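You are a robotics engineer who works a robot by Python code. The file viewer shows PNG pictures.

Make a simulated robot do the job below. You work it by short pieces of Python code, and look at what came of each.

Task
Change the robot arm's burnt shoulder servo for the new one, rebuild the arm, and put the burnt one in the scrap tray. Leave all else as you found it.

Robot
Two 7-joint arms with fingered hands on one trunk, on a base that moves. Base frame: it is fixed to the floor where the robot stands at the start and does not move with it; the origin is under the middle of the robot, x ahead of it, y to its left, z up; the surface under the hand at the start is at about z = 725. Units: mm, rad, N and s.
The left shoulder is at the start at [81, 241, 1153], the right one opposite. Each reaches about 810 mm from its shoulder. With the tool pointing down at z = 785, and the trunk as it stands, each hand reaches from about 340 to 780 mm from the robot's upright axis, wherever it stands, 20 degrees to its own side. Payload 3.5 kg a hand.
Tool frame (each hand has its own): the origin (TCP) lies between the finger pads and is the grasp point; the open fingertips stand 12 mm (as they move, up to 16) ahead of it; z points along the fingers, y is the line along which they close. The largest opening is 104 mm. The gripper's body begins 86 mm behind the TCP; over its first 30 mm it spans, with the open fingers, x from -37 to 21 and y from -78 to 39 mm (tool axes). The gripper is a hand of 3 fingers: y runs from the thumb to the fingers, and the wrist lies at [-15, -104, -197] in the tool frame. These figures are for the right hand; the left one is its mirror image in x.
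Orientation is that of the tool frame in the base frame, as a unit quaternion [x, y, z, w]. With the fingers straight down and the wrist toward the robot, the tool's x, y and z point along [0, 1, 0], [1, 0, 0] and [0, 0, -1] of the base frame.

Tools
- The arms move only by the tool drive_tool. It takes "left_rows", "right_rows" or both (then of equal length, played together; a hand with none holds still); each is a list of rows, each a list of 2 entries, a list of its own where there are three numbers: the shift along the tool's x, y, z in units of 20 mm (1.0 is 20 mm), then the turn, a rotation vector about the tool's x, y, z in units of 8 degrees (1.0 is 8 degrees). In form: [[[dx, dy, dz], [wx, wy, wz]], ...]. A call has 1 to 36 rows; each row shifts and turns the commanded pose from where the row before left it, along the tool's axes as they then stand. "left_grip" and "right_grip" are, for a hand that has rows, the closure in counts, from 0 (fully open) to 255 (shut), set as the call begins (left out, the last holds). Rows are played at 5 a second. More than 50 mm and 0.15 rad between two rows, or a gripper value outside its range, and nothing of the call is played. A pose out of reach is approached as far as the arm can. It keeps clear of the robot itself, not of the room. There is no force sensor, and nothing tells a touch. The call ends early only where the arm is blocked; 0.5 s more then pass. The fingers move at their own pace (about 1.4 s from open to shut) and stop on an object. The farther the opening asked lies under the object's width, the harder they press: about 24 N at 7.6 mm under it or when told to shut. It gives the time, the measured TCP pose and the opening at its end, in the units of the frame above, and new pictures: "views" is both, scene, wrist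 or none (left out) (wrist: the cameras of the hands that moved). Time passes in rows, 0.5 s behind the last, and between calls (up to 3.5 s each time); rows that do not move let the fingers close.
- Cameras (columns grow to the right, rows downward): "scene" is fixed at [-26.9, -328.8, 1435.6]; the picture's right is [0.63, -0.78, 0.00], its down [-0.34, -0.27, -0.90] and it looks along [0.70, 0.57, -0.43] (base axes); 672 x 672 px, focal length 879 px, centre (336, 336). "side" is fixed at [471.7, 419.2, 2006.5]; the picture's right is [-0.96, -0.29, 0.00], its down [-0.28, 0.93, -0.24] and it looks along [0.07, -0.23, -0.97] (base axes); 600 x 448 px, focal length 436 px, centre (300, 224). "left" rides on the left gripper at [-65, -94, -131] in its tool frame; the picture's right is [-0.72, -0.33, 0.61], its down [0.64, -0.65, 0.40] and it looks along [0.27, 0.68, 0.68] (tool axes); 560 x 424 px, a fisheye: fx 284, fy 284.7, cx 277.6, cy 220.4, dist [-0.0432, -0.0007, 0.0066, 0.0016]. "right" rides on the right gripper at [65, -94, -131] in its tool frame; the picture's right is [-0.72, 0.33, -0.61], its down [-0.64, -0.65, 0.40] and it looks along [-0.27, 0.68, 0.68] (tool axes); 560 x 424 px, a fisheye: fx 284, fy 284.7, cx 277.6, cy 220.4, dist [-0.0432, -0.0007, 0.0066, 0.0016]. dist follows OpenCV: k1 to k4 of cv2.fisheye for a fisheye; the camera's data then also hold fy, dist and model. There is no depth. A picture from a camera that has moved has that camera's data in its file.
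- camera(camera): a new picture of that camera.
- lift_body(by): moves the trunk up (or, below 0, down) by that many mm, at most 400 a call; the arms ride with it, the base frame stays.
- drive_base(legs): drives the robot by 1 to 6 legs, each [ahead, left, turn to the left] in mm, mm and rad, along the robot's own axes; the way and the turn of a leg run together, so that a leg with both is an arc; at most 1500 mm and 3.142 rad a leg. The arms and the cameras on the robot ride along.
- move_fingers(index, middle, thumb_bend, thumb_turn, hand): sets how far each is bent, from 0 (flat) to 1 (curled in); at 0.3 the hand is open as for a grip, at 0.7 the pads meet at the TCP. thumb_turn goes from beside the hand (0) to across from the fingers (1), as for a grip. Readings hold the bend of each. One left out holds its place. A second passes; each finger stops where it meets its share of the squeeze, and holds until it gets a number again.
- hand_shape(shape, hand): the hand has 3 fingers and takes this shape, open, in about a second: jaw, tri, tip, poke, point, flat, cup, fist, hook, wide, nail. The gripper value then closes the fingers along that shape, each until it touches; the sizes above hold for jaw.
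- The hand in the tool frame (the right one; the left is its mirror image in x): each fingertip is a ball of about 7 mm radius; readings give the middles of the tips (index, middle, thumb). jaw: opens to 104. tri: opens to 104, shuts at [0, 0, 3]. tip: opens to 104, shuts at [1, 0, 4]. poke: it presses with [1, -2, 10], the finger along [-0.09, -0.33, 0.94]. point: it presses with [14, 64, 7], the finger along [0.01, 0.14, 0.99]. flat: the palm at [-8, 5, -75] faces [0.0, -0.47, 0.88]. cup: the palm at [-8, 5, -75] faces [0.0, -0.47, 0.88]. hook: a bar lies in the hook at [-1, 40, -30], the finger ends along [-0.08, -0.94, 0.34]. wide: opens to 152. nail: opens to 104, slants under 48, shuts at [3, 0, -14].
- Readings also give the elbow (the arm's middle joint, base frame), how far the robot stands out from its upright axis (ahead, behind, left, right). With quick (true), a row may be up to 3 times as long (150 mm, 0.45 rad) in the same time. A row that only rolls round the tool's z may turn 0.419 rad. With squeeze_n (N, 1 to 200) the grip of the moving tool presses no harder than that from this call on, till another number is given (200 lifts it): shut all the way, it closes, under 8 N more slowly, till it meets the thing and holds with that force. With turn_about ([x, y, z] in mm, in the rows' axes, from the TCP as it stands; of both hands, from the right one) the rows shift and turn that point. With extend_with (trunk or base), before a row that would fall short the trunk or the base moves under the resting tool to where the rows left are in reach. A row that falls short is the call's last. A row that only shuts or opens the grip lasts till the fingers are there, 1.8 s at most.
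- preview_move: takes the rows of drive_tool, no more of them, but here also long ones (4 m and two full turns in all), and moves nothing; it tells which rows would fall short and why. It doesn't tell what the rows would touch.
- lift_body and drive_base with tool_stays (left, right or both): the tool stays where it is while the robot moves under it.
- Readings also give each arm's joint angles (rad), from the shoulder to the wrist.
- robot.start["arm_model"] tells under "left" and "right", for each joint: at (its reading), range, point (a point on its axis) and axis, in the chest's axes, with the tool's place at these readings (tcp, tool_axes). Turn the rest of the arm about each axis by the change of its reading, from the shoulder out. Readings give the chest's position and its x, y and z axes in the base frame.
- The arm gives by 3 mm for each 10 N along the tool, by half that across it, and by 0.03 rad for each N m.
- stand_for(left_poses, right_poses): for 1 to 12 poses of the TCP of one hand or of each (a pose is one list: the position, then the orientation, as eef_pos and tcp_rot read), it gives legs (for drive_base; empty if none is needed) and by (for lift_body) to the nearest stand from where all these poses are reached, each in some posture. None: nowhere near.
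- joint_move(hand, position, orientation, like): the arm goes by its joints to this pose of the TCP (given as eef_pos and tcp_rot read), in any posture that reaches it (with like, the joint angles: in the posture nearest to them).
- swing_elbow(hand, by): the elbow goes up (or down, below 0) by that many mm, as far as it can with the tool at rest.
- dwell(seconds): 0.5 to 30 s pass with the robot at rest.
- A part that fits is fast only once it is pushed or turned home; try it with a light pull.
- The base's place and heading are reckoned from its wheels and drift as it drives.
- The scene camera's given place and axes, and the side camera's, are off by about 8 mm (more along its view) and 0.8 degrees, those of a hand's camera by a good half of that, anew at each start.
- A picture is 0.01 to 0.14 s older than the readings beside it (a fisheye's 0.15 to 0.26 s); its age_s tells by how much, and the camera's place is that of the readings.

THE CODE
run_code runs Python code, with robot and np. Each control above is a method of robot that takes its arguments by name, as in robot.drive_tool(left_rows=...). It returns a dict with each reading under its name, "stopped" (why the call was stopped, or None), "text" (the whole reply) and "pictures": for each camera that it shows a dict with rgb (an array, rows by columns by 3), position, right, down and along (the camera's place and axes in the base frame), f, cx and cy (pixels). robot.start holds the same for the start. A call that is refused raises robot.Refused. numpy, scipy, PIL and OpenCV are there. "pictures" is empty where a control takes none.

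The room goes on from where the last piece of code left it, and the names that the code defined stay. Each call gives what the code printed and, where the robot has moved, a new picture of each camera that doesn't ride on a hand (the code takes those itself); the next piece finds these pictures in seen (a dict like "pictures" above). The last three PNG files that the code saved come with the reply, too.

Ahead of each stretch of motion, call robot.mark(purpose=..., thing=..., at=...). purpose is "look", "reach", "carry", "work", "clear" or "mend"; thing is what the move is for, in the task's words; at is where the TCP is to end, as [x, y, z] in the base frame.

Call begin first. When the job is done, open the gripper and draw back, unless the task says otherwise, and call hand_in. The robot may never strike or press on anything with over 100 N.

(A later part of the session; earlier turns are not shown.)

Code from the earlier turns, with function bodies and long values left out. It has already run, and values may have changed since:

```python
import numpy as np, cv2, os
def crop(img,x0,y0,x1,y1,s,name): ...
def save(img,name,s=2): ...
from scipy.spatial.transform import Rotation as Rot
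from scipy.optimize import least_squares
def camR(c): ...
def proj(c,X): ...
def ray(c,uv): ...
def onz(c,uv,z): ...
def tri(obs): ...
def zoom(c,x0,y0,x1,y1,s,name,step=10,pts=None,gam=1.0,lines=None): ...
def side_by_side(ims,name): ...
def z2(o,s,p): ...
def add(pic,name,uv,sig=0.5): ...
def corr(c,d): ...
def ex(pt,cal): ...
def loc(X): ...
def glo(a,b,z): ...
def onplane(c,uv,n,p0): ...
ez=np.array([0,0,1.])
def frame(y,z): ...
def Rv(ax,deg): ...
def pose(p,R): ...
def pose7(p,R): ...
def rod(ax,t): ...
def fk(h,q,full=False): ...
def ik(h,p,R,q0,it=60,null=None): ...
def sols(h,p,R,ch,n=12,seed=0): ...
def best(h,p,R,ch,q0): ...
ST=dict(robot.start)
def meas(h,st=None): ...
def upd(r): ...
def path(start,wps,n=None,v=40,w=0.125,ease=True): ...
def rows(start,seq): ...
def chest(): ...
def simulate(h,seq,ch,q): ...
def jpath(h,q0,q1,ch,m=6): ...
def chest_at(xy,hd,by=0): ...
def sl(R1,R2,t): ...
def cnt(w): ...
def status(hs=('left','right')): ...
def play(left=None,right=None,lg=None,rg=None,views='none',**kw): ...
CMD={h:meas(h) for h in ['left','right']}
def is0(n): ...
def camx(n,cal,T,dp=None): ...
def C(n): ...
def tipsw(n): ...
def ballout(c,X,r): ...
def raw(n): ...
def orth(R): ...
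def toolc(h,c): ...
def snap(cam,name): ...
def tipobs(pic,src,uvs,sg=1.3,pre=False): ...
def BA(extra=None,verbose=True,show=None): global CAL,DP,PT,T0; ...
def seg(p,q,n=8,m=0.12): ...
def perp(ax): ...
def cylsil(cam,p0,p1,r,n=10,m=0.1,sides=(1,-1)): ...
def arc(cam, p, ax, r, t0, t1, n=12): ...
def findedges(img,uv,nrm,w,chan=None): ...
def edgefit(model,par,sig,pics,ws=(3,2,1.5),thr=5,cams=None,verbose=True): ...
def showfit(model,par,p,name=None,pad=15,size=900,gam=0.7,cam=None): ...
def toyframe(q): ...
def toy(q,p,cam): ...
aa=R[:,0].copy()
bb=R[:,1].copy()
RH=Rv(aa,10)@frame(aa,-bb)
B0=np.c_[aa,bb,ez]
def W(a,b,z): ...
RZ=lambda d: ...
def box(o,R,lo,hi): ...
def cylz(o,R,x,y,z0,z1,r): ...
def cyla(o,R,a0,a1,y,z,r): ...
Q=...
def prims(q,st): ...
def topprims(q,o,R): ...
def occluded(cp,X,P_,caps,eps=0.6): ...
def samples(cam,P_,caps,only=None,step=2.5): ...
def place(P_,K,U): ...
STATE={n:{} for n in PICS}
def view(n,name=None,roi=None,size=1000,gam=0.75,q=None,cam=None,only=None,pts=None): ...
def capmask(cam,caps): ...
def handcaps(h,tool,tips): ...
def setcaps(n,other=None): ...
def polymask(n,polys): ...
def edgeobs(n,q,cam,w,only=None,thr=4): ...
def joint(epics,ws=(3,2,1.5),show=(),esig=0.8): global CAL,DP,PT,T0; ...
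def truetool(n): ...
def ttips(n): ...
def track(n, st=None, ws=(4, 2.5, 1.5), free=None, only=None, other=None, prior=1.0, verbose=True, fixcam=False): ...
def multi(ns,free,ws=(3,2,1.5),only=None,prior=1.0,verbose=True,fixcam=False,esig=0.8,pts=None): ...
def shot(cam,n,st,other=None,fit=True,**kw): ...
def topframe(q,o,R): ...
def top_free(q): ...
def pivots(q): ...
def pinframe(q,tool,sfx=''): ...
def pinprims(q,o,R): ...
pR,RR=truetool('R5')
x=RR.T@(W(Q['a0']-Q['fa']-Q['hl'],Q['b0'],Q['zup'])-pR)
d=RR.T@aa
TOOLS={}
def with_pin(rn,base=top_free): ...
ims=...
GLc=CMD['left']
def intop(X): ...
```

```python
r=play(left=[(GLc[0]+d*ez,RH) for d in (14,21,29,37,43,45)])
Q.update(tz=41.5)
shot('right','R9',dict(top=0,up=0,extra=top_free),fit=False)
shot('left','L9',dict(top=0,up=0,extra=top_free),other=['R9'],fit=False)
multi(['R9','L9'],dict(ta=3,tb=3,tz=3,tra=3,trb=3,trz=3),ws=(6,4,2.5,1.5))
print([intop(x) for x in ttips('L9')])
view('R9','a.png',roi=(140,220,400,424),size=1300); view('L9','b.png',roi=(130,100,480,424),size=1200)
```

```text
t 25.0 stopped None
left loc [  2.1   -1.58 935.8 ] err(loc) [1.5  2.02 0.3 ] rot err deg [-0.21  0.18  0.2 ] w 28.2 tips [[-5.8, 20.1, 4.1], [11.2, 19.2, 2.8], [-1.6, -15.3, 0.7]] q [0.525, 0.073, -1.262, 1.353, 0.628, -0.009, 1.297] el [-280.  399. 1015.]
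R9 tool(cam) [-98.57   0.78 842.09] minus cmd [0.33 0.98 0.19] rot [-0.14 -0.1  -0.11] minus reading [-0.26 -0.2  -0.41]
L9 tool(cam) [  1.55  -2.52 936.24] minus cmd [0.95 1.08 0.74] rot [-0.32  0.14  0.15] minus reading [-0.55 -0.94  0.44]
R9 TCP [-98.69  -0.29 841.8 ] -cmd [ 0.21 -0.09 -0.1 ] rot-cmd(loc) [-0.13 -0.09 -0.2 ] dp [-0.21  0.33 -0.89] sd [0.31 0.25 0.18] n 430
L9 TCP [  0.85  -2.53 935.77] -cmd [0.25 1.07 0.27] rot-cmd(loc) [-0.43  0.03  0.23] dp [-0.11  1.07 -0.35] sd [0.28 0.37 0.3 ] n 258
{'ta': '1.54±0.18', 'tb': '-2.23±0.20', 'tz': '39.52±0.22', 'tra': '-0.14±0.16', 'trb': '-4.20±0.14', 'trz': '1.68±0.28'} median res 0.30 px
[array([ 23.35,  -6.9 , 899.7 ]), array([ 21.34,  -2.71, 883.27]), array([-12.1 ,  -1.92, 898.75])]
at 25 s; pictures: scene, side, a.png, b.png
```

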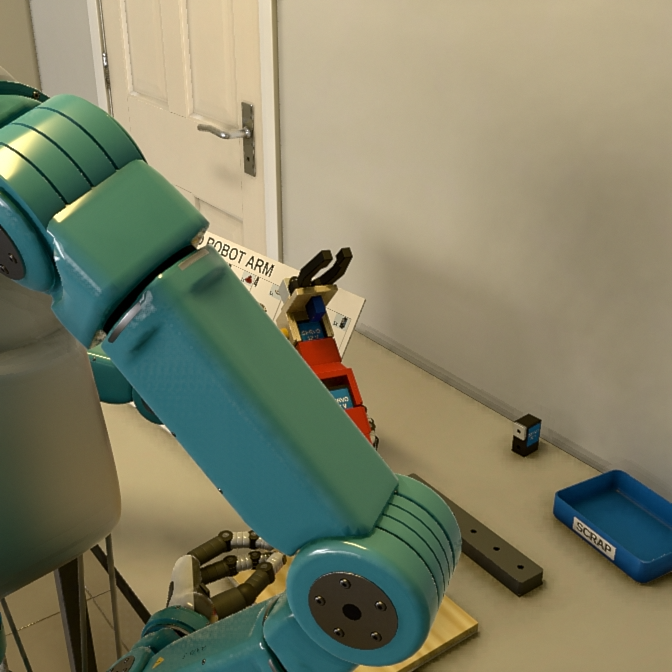

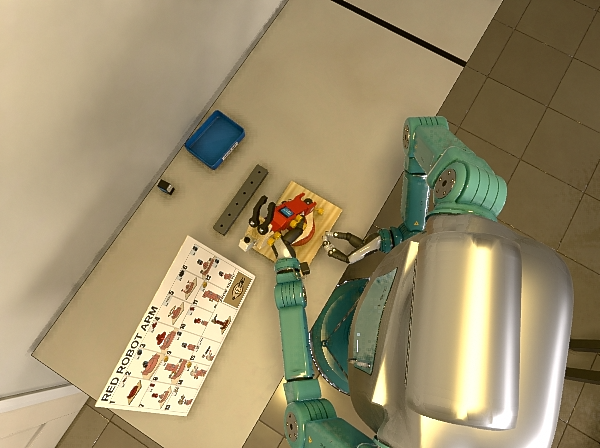

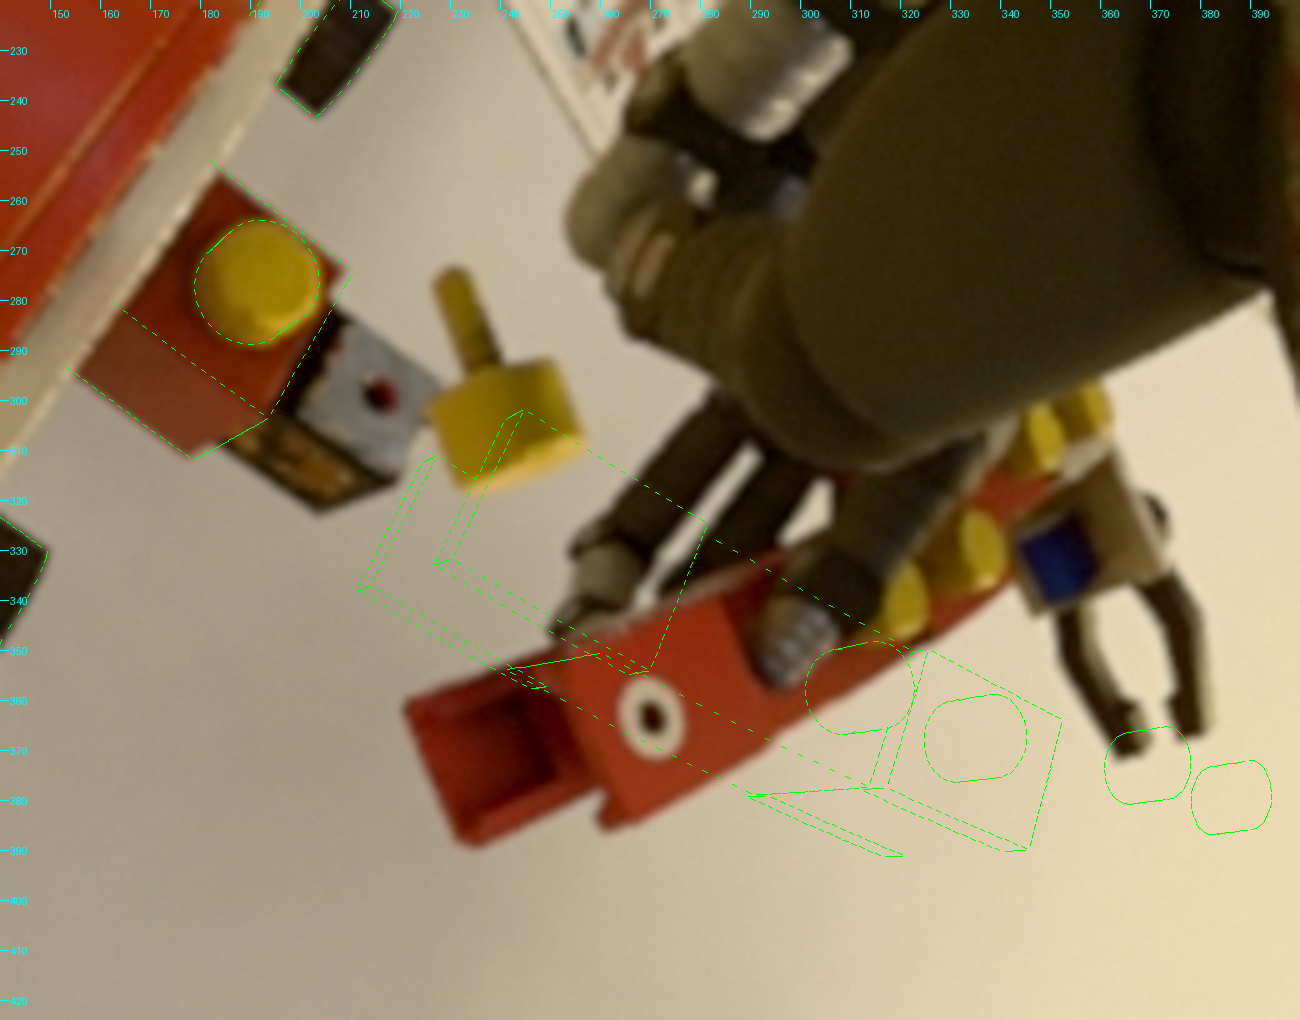

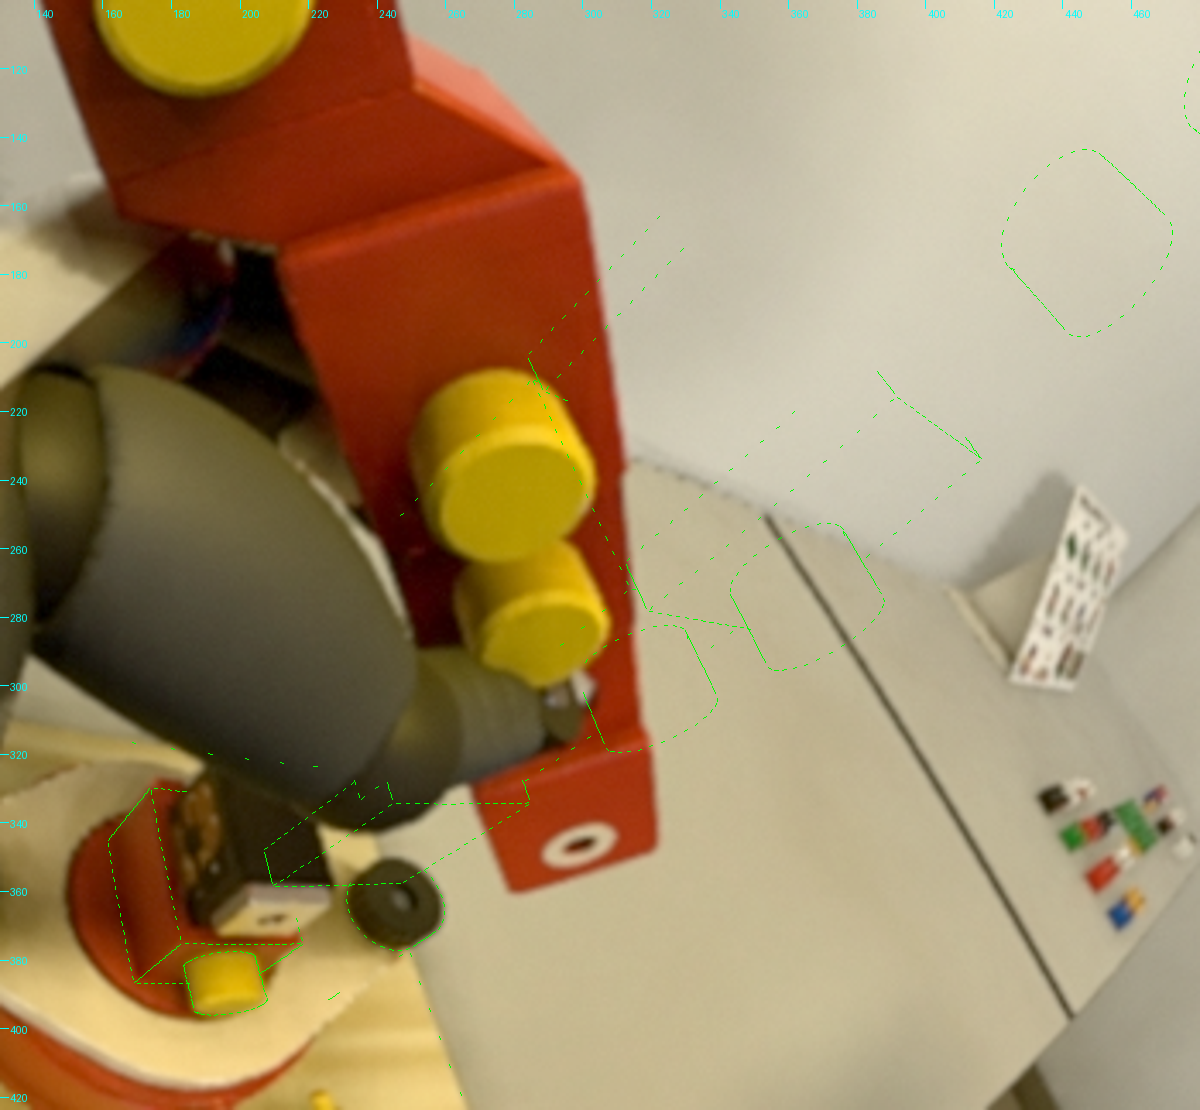

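```python
shot('right','R10',dict(top=0,up=0),fit=False); shot('left','L10',dict(top=0,up=0),fit=False); shot('scene','S10',dict(top=0,up=0),fit=False); shot('side','D10',dict(top=0,up=0),fit=False)
zoom(C('R10'),0,0,560,424,2.4,'a.png',step=20,gam=0.8); zoom(C('L10'),0,0,560,424,2.4,'b.png',step=20,gam=0.8)
side_by_side([zoom(C('D10'),210,150,400,320,4.5,None,step=20,gam=0.8),zoom(C('S10'),140,230,500,672,1.8,None,step=20)],'c.png')
print(ST['text'])
```

```text
R10 tool(cam) [-98.47   0.81 842.09] minus cmd [0.43 1.01 0.19] rot [-0.15 -0.1  -0.11] minus reading [-0.16 -0.17 -0.41]
L10 tool(cam) [  1.56  -2.63 936.25] minus cmd [0.96 0.97 0.75] rot [-0.32  0.14  0.15] minus reading [-0.53 -1.05  0.45]
t: 25.0
left_eef_pos: [574.6, 127.5, 935.8]
left_tcp_rot: [0.603, 0.47, -0.509, 0.395]
left_gripper_width: 28.2
left_shape: jaw
left_bend: [0.61, 0.62, 0.58, 1.0]
left_fingertips: [[-5.8, 20.1, 4.1], [11.2, 19.2, 2.8], [-1.6, -15.3, 0.7]]
left_joint angles: [0.525, 0.073, -1.262, 1.353, 0.628, -0.009, 1.297]
left_elbow: [401.0, 585.3, 1015.2]
right_eef_pos: [478.0, 155.0, 842.5]
right_tcp_rot: [0.078, 0.714, -0.077, 0.691]
right_gripper_width: 8.1
right_shape: jaw
right_bend: [0.72, 0.7, 0.75, 1.0]
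right_fingertips: [[4.8, 1.7, 1.8], [-11.9, 8.4, 2.4], [-1.8, 0.3, -2.5]]
right_joint angles: [0.407, 0.815, -2.028, 1.731, -1.634, -1.47, 0.724]
right_elbow: [324.0, -87.4, 1068.5]
left joints allow a turn about the tool's z of: [0.873, -1.047]
trunk travel left (down, up): [-380.0, 374.0]
robot x, y, heading: [214.6, 359.8, 0.007]
stands out: [424.0, 240.0, 304.0, 517.0]
chest position: [242.3, 353.8, 1285.9]
chest axes: [[0.9973, 0.001, -0.0729], [-0.001, 1.0, 0.0], [0.0729, 0.0, 0.9973]]
at 29 s; pictures: a.png, b.png, c.png
```

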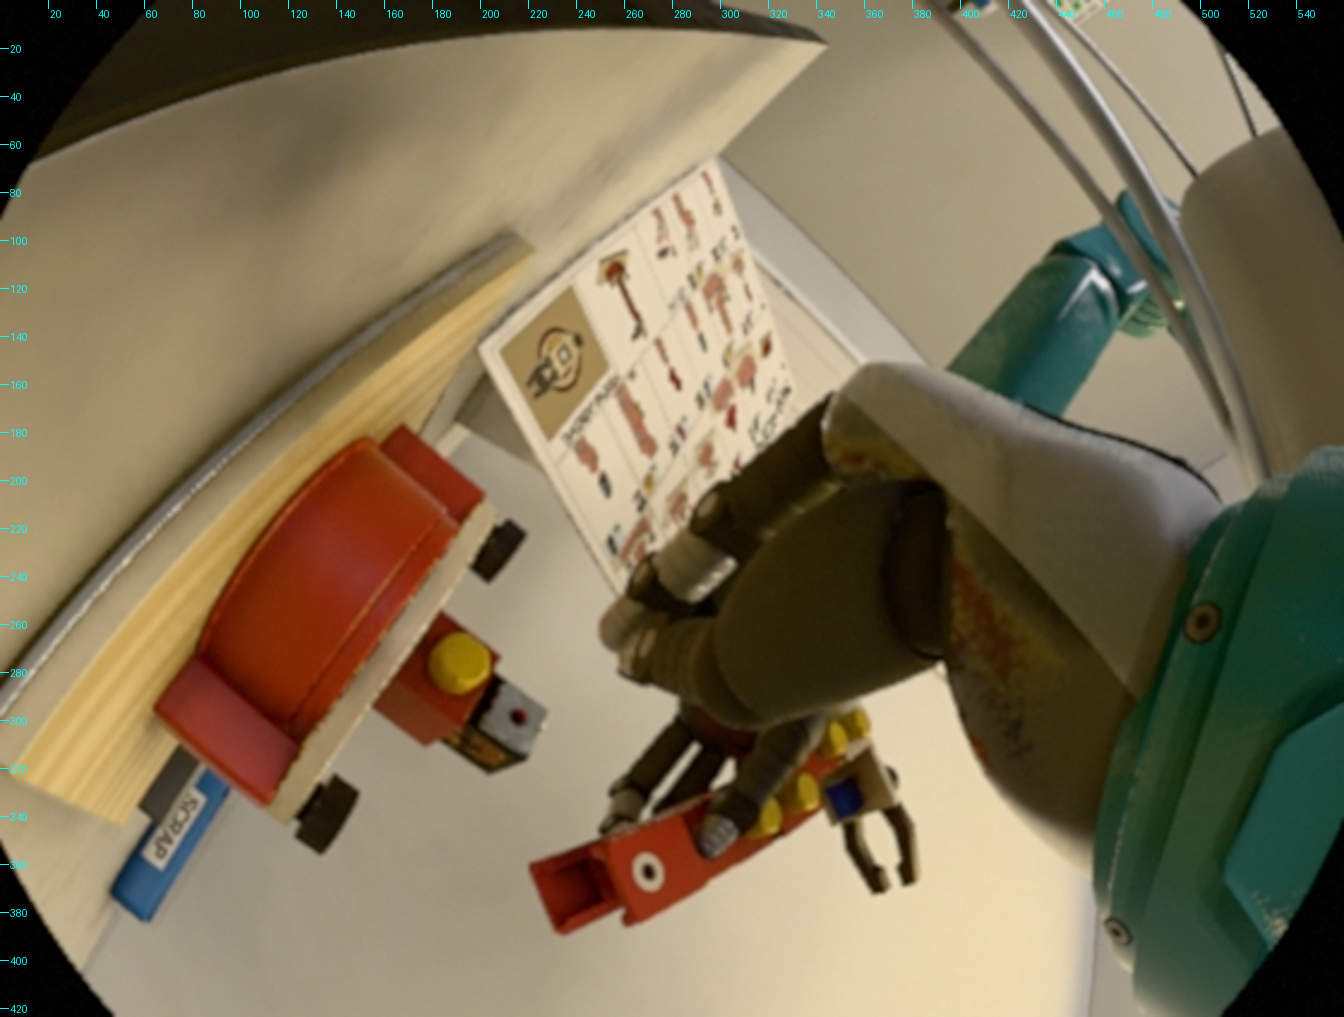

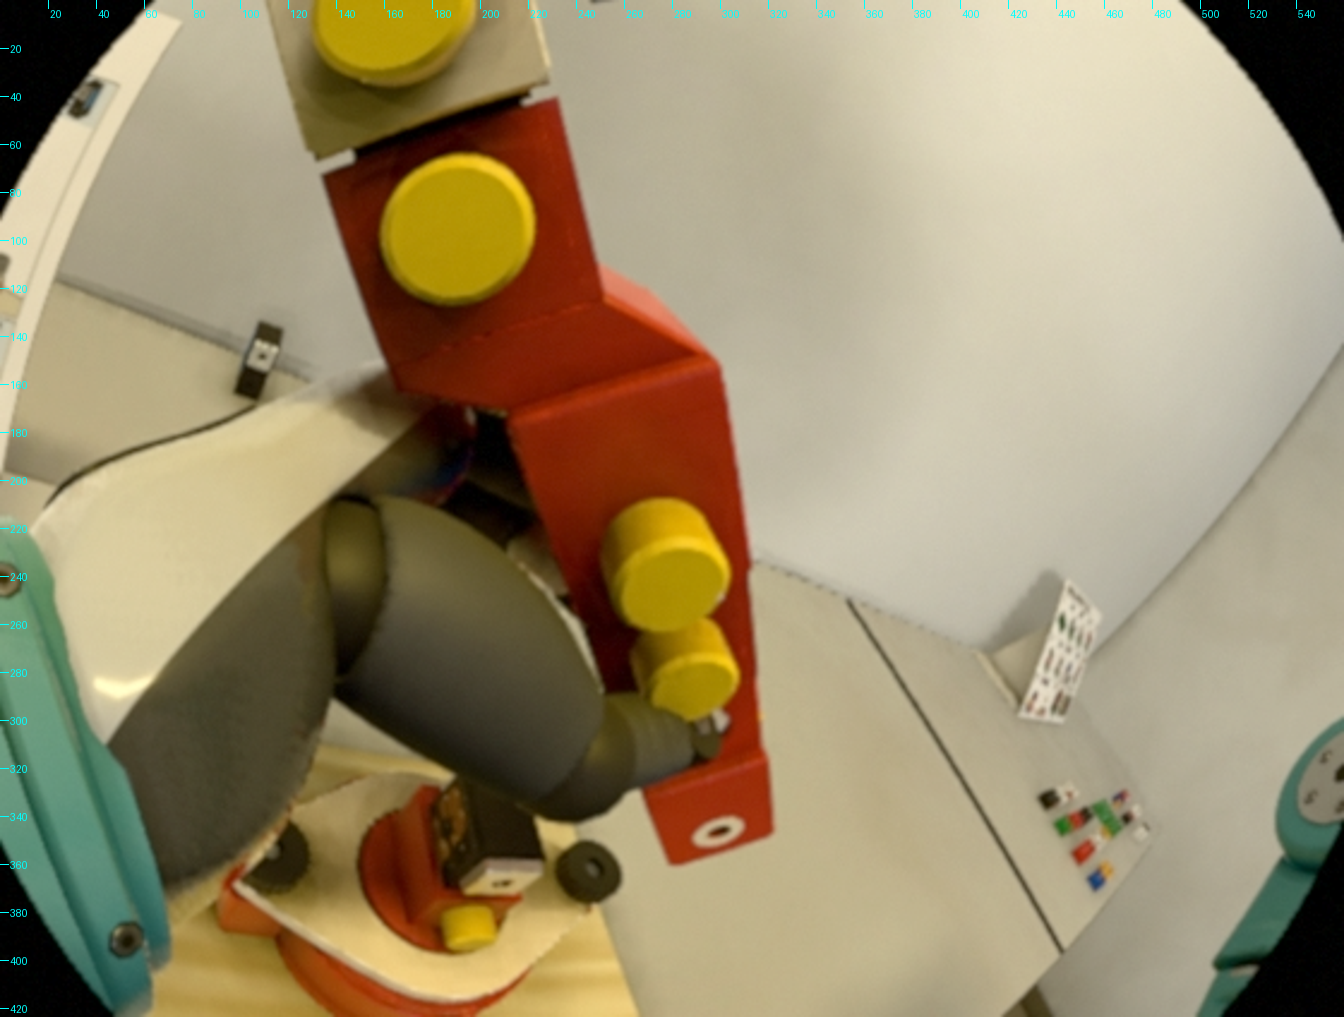

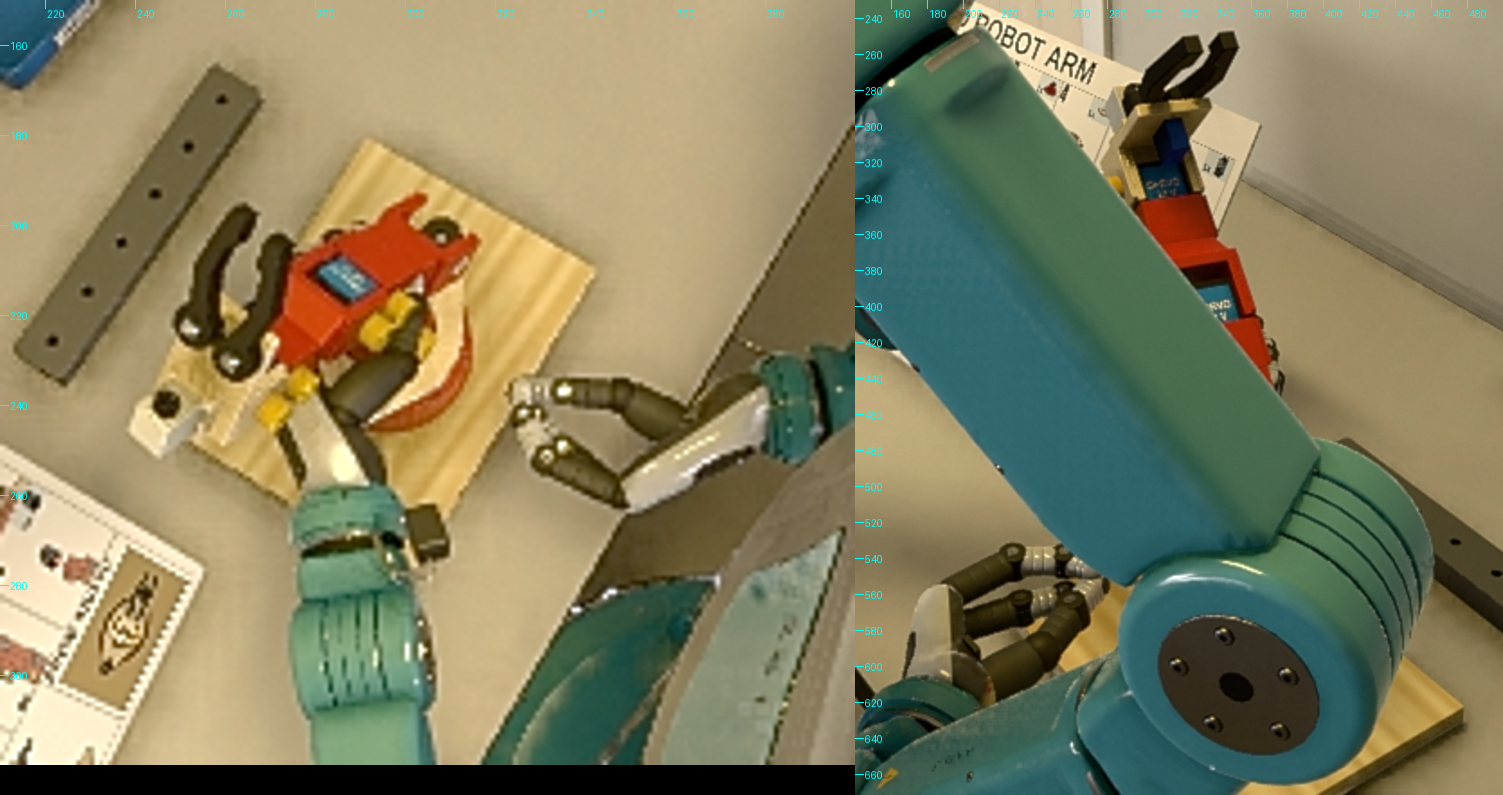

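```python
zoom(C('D10'),130,0,520,448,3,'a.png',step=20)
side_by_side([zoom(C('L10'),290,270,340,320,12,None),zoom(C('R10'),0,280,150,424,4.2,None)],'b.png')
zoom(C('S10'),0,300,672,672,2,'c.png',step=20)
print(loc(onz(C('L10'),(316,297),735)))
```

```text
[ 172.01 -361.57  735.  ]
at 29 s; pictures: a.png, b.png, c.png
```

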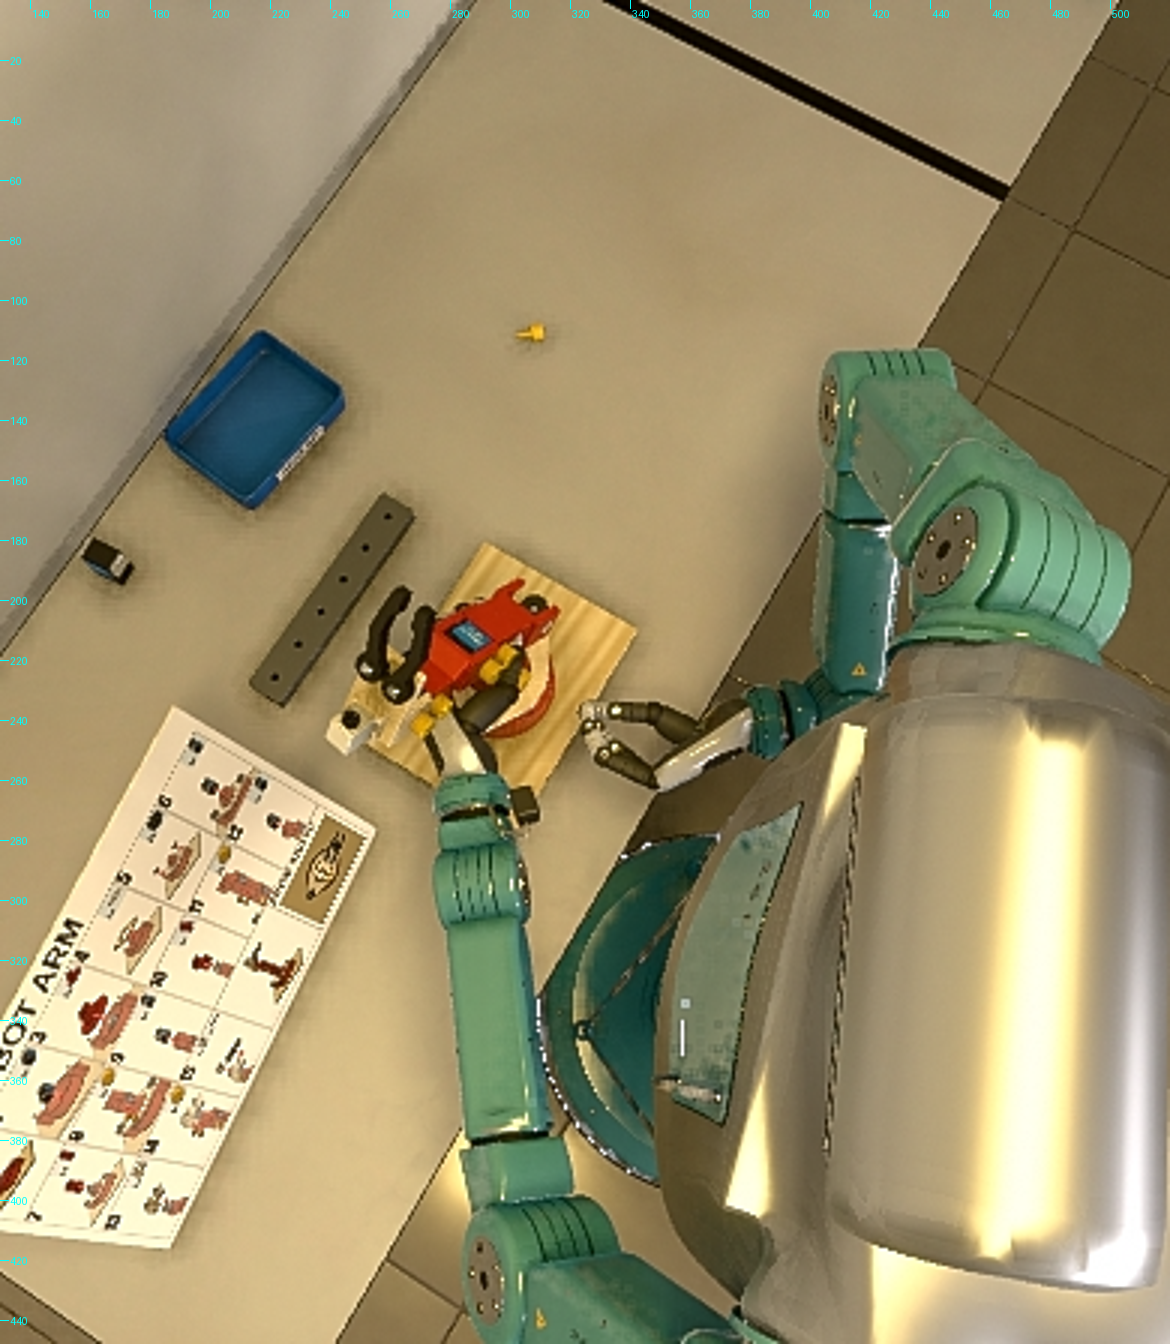

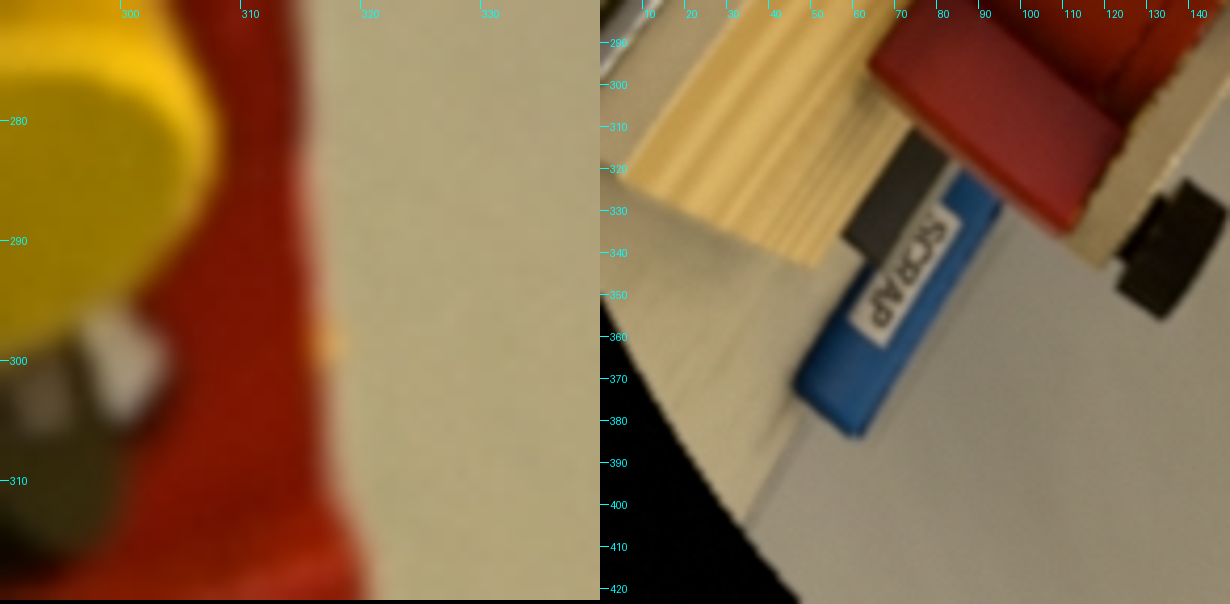

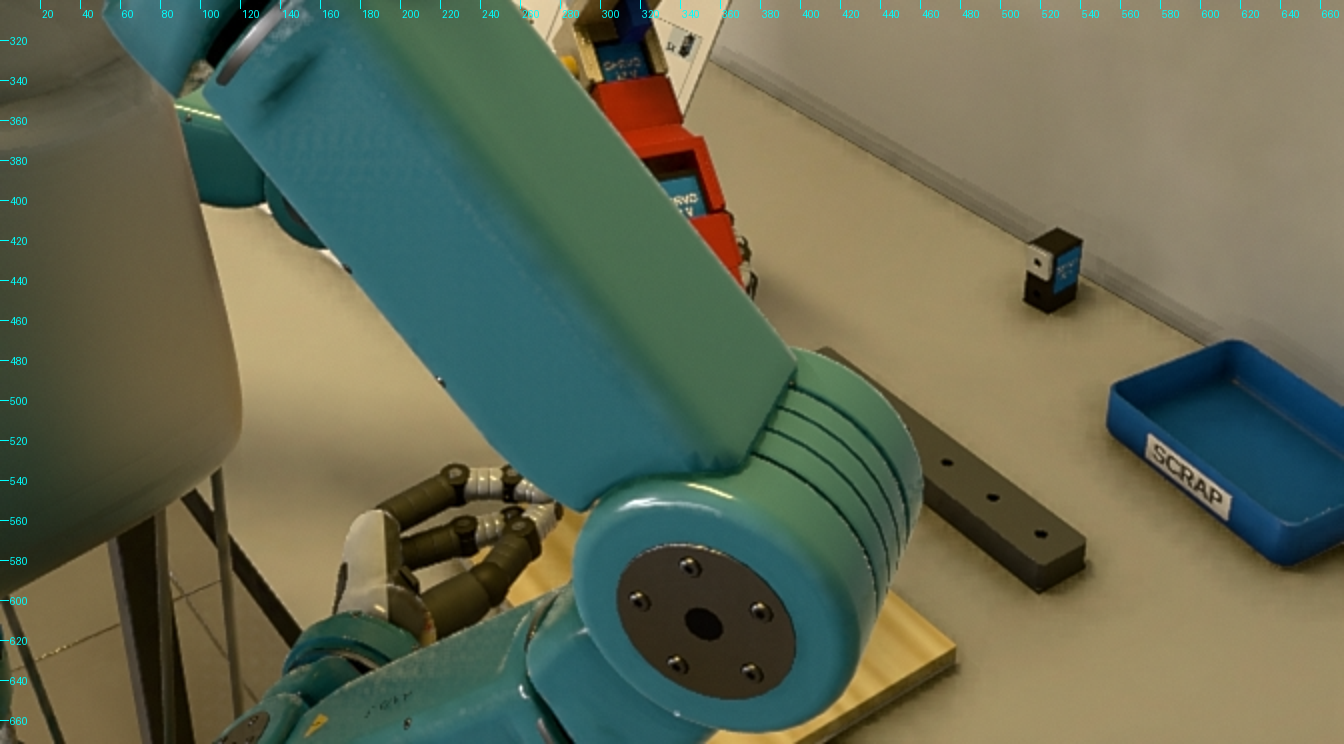

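```python
PIN1=onz(C('D10'),(309,110.7),736); print('pin head',loc(PIN1),'tip',loc(onz(C('D10'),(301.3,111.5),730)))
def L2w(q,X):
    o,R=topframe(q,W(q['a0'],q['b0'],0),B0@RZ(q['yaw'])); return o+R@np.array(X,float)
fa,sa,hl=Q['fa'],Q['sa'],Q['hl']
pv=[B0.T@(PT[k]-W(Q['a0'],Q['b0'],0)) for k in('pn','pf')]; print(pv)
KP={'ring':(-fa,0,Q['zup']),'elo':(-sa-hl,0,Q['zel']),'eup':(-fa-hl,0,Q['zup']+Q['de']),'wlo':(-sa-hl,Q['wb'],Q['zwl']),'wup':(-fa-hl,Q['wb'],Q['zwu']),'pn':pv[0],'pf':pv[1]}
def kp(pic,name,uv,sg=1.0): return (pic,(lambda q,n=name:L2w(q,KP[n])),np.array(uv,float),sg)
pts=[kp('L10','ring',(299.3,346.4)),kp('L10','elo',(287,284.5),2),kp('L10','eup',(278,244)),kp('L10','wlo',(191,96)),kp('R10','ring',(270,363.3)),kp('R10','elo',(321,340),2),kp('R10','eup',(336,331)),kp('D10','pn',(261.8,230.3)),kp('D10','pf',(252.3,222.4))]
keys=['ta','tb','tz','tra','trb','trz']
def f(x):
    q=dict(Q); q.update(zip(keys,x)); return np.concatenate([(proj(C(p),fn(q))[0]-uv)/sg for p,fn,uv,sg in pts])
s=least_squares(f,[-10,-30,60,-50,10,0]); Q.update(zip(keys,s.x)); print(s.x,s.fun)
for n in ['R10','L10','S10','D10']: STATE[n]=dict(top=0,up=0,extra=top_free)
setcaps('R10',['L10'])
multi(['R10','L10'],dict(ta=3,tb=3,tz=3,tra=3,trb=3,trz=3),ws=(4,2.5,1.5),pts=[p for p in pts if p[0]!='D10'])
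print('tips in top frame',[intop(x) for x in ttips('L10')])
o,R=topframe(Q,W(Q['a0'],Q['b0'],0),B0@RZ(Q['yaw'])); print('top axes in local (cols a,b,z)\n',B0.T@R); pL,RL=truetool('L10'); print('tool axes in top frame\n',R.T@RL,'TCP',intop(pL))
view('R10','a.png',roi=(200,270,400,410),size=1300); view('L10','b.png',roi=(80,0,400,424),size=1100)
```

```text
pin head [ 165.5  -351.74  736.  ] tip [ 186.93 -339.43  730.  ]
[array([ -13.88,  -31.05, 1070.51]), array([  12.39,  -30.89, 1070.55])]
[ -7.89 -32.83  61.93 -46.89   8.92  -5.1 ] [-0.14 -0.32  0.09  1.66  0.67  0.62 -0.41 -1.02 -0.68  1.12 -0.89 -0.55 -1.   -0.9  -0.6  -0.93 -0.13  0.02]
R10 TCP [-98.74  -0.35 841.87] -cmd [ 0.16 -0.15 -0.03] rot-cmd(loc) [-0.15 -0.07 -0.21] dp [ 0.01  0.39 -1.02] sd [0.29 0.25 0.16] n 612
L10 TCP [  0.78  -2.56 936.03] -cmd [0.18 1.04 0.53] rot-cmd(loc) [-0.38  0.04  0.22] dp [ 0.11  0.84 -0.54] sd [0.22 0.29 0.18] n 437
{'ta': '-8.51±0.17', 'tb': '-33.91±0.13', 'tz': '62.62±0.16', 'tra': '-47.09±0.06', 'trb': '7.94±0.11', 'trz': '-7.05±0.16'} median res 0.36 px
tips in top frame [array([ 22.06,  -7.1 , 890.26]), array([ 21.72,   7.8 , 881.94]), array([-13.16,  -3.79, 884.68])]
top axes in local (cols a,b,z)
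 [[ 0.98  0.05  0.17]
 [-0.16  0.67  0.72]
 [-0.08 -0.74  0.67]]
tool axes in top frame
 [[ 0.05  0.98  0.18]
 [ 0.84  0.06 -0.54]
 [-0.54  0.17 -0.82]] TCP [  1.83  -1.18 887.02]
at 29 s; pictures: a.png, b.png
```

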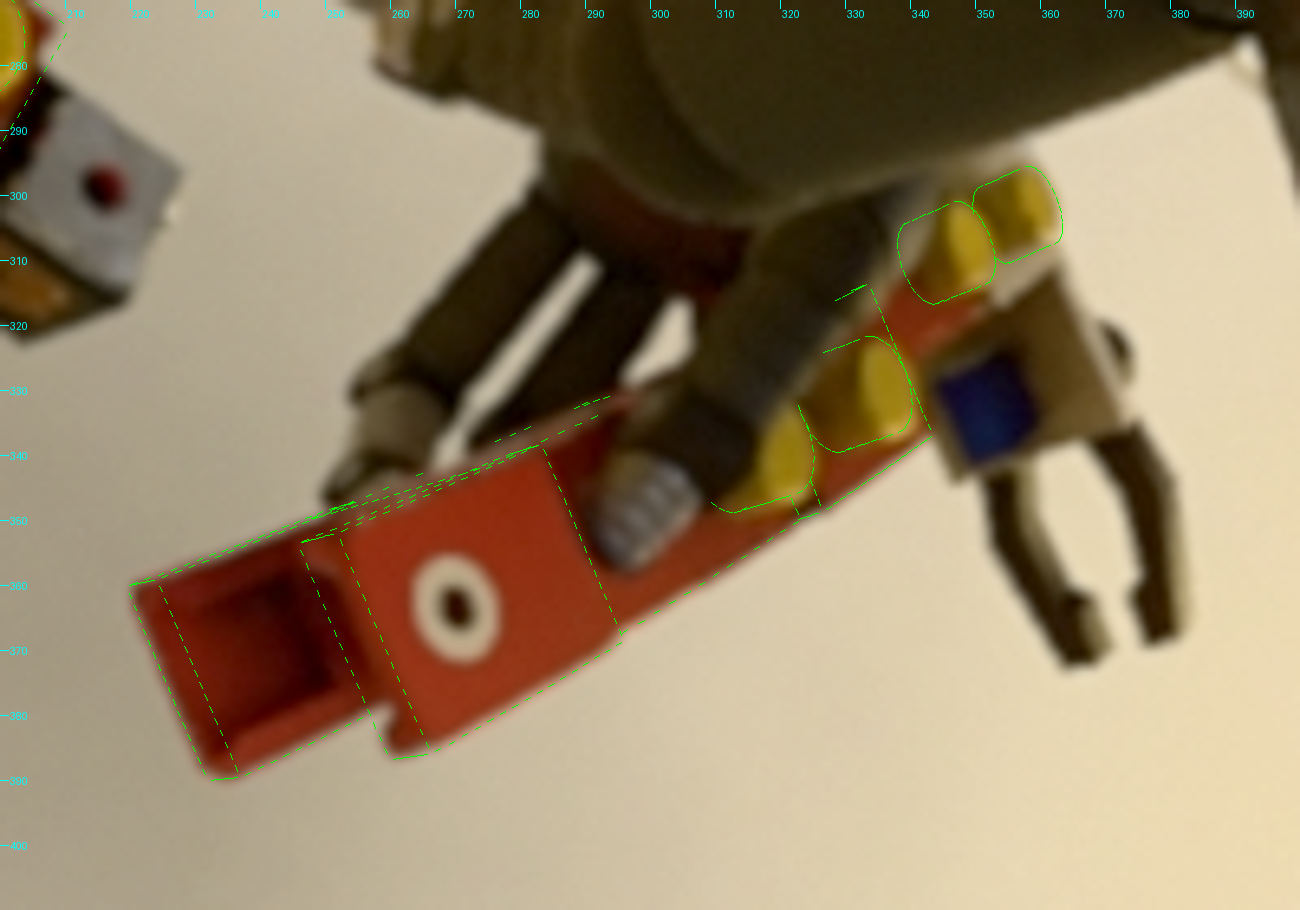

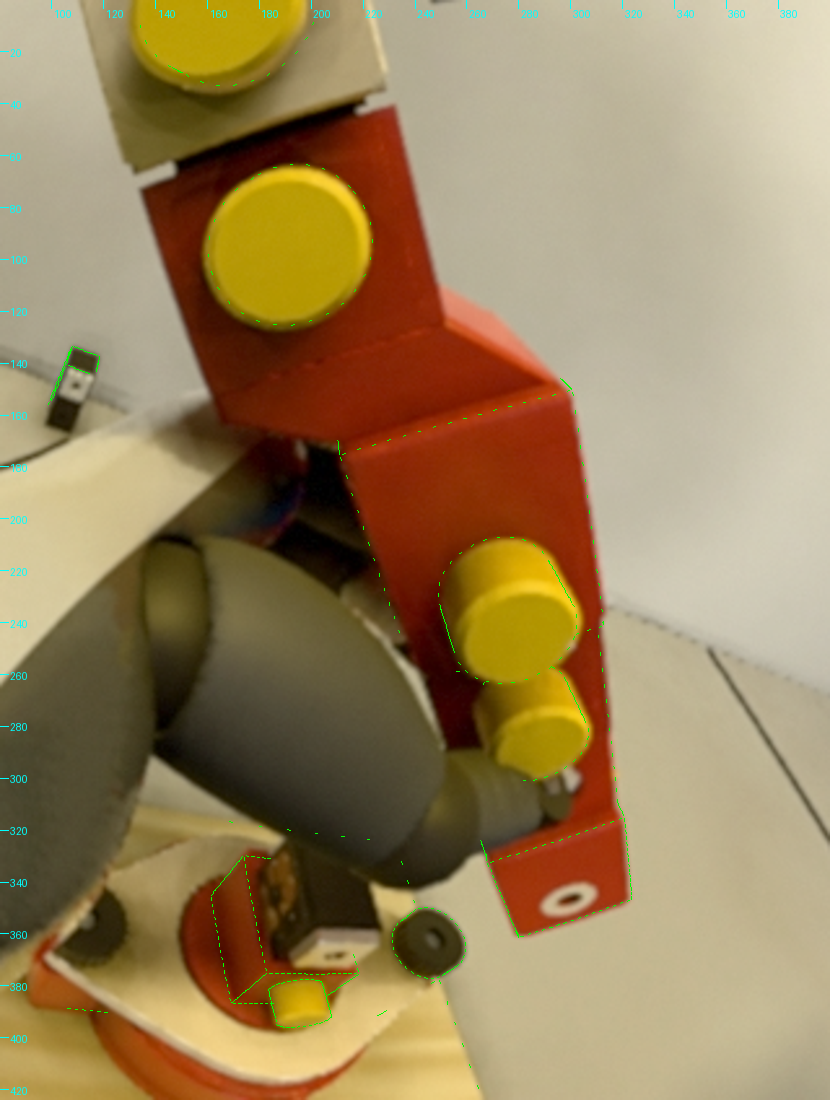

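```python
side_by_side([zoom(C(n),238,235,298,305,6.5,None,gam=0.7) for n in ['R5','R6','R7','R8']],'a.png')
side_by_side([zoom(C('R10'),270,320,330,380,9,None,gam=0.6,lines=[ballout(C('R10'),X,r) for X,r in zip(ttips('L10'),(6.5,6.5,7.3))]),zoom(C('R10'),215,340,300,400,9,None,gam=0.55)],'b.png')
side_by_side([zoom(C('R9'),180,260,265,330,9,None,gam=0.7),zoom(C('L10'),160,310,240,400,7,None,gam=0.6)],'c.png')
```

```text
at 29 s; pictures: a.png, b.png, c.png
```

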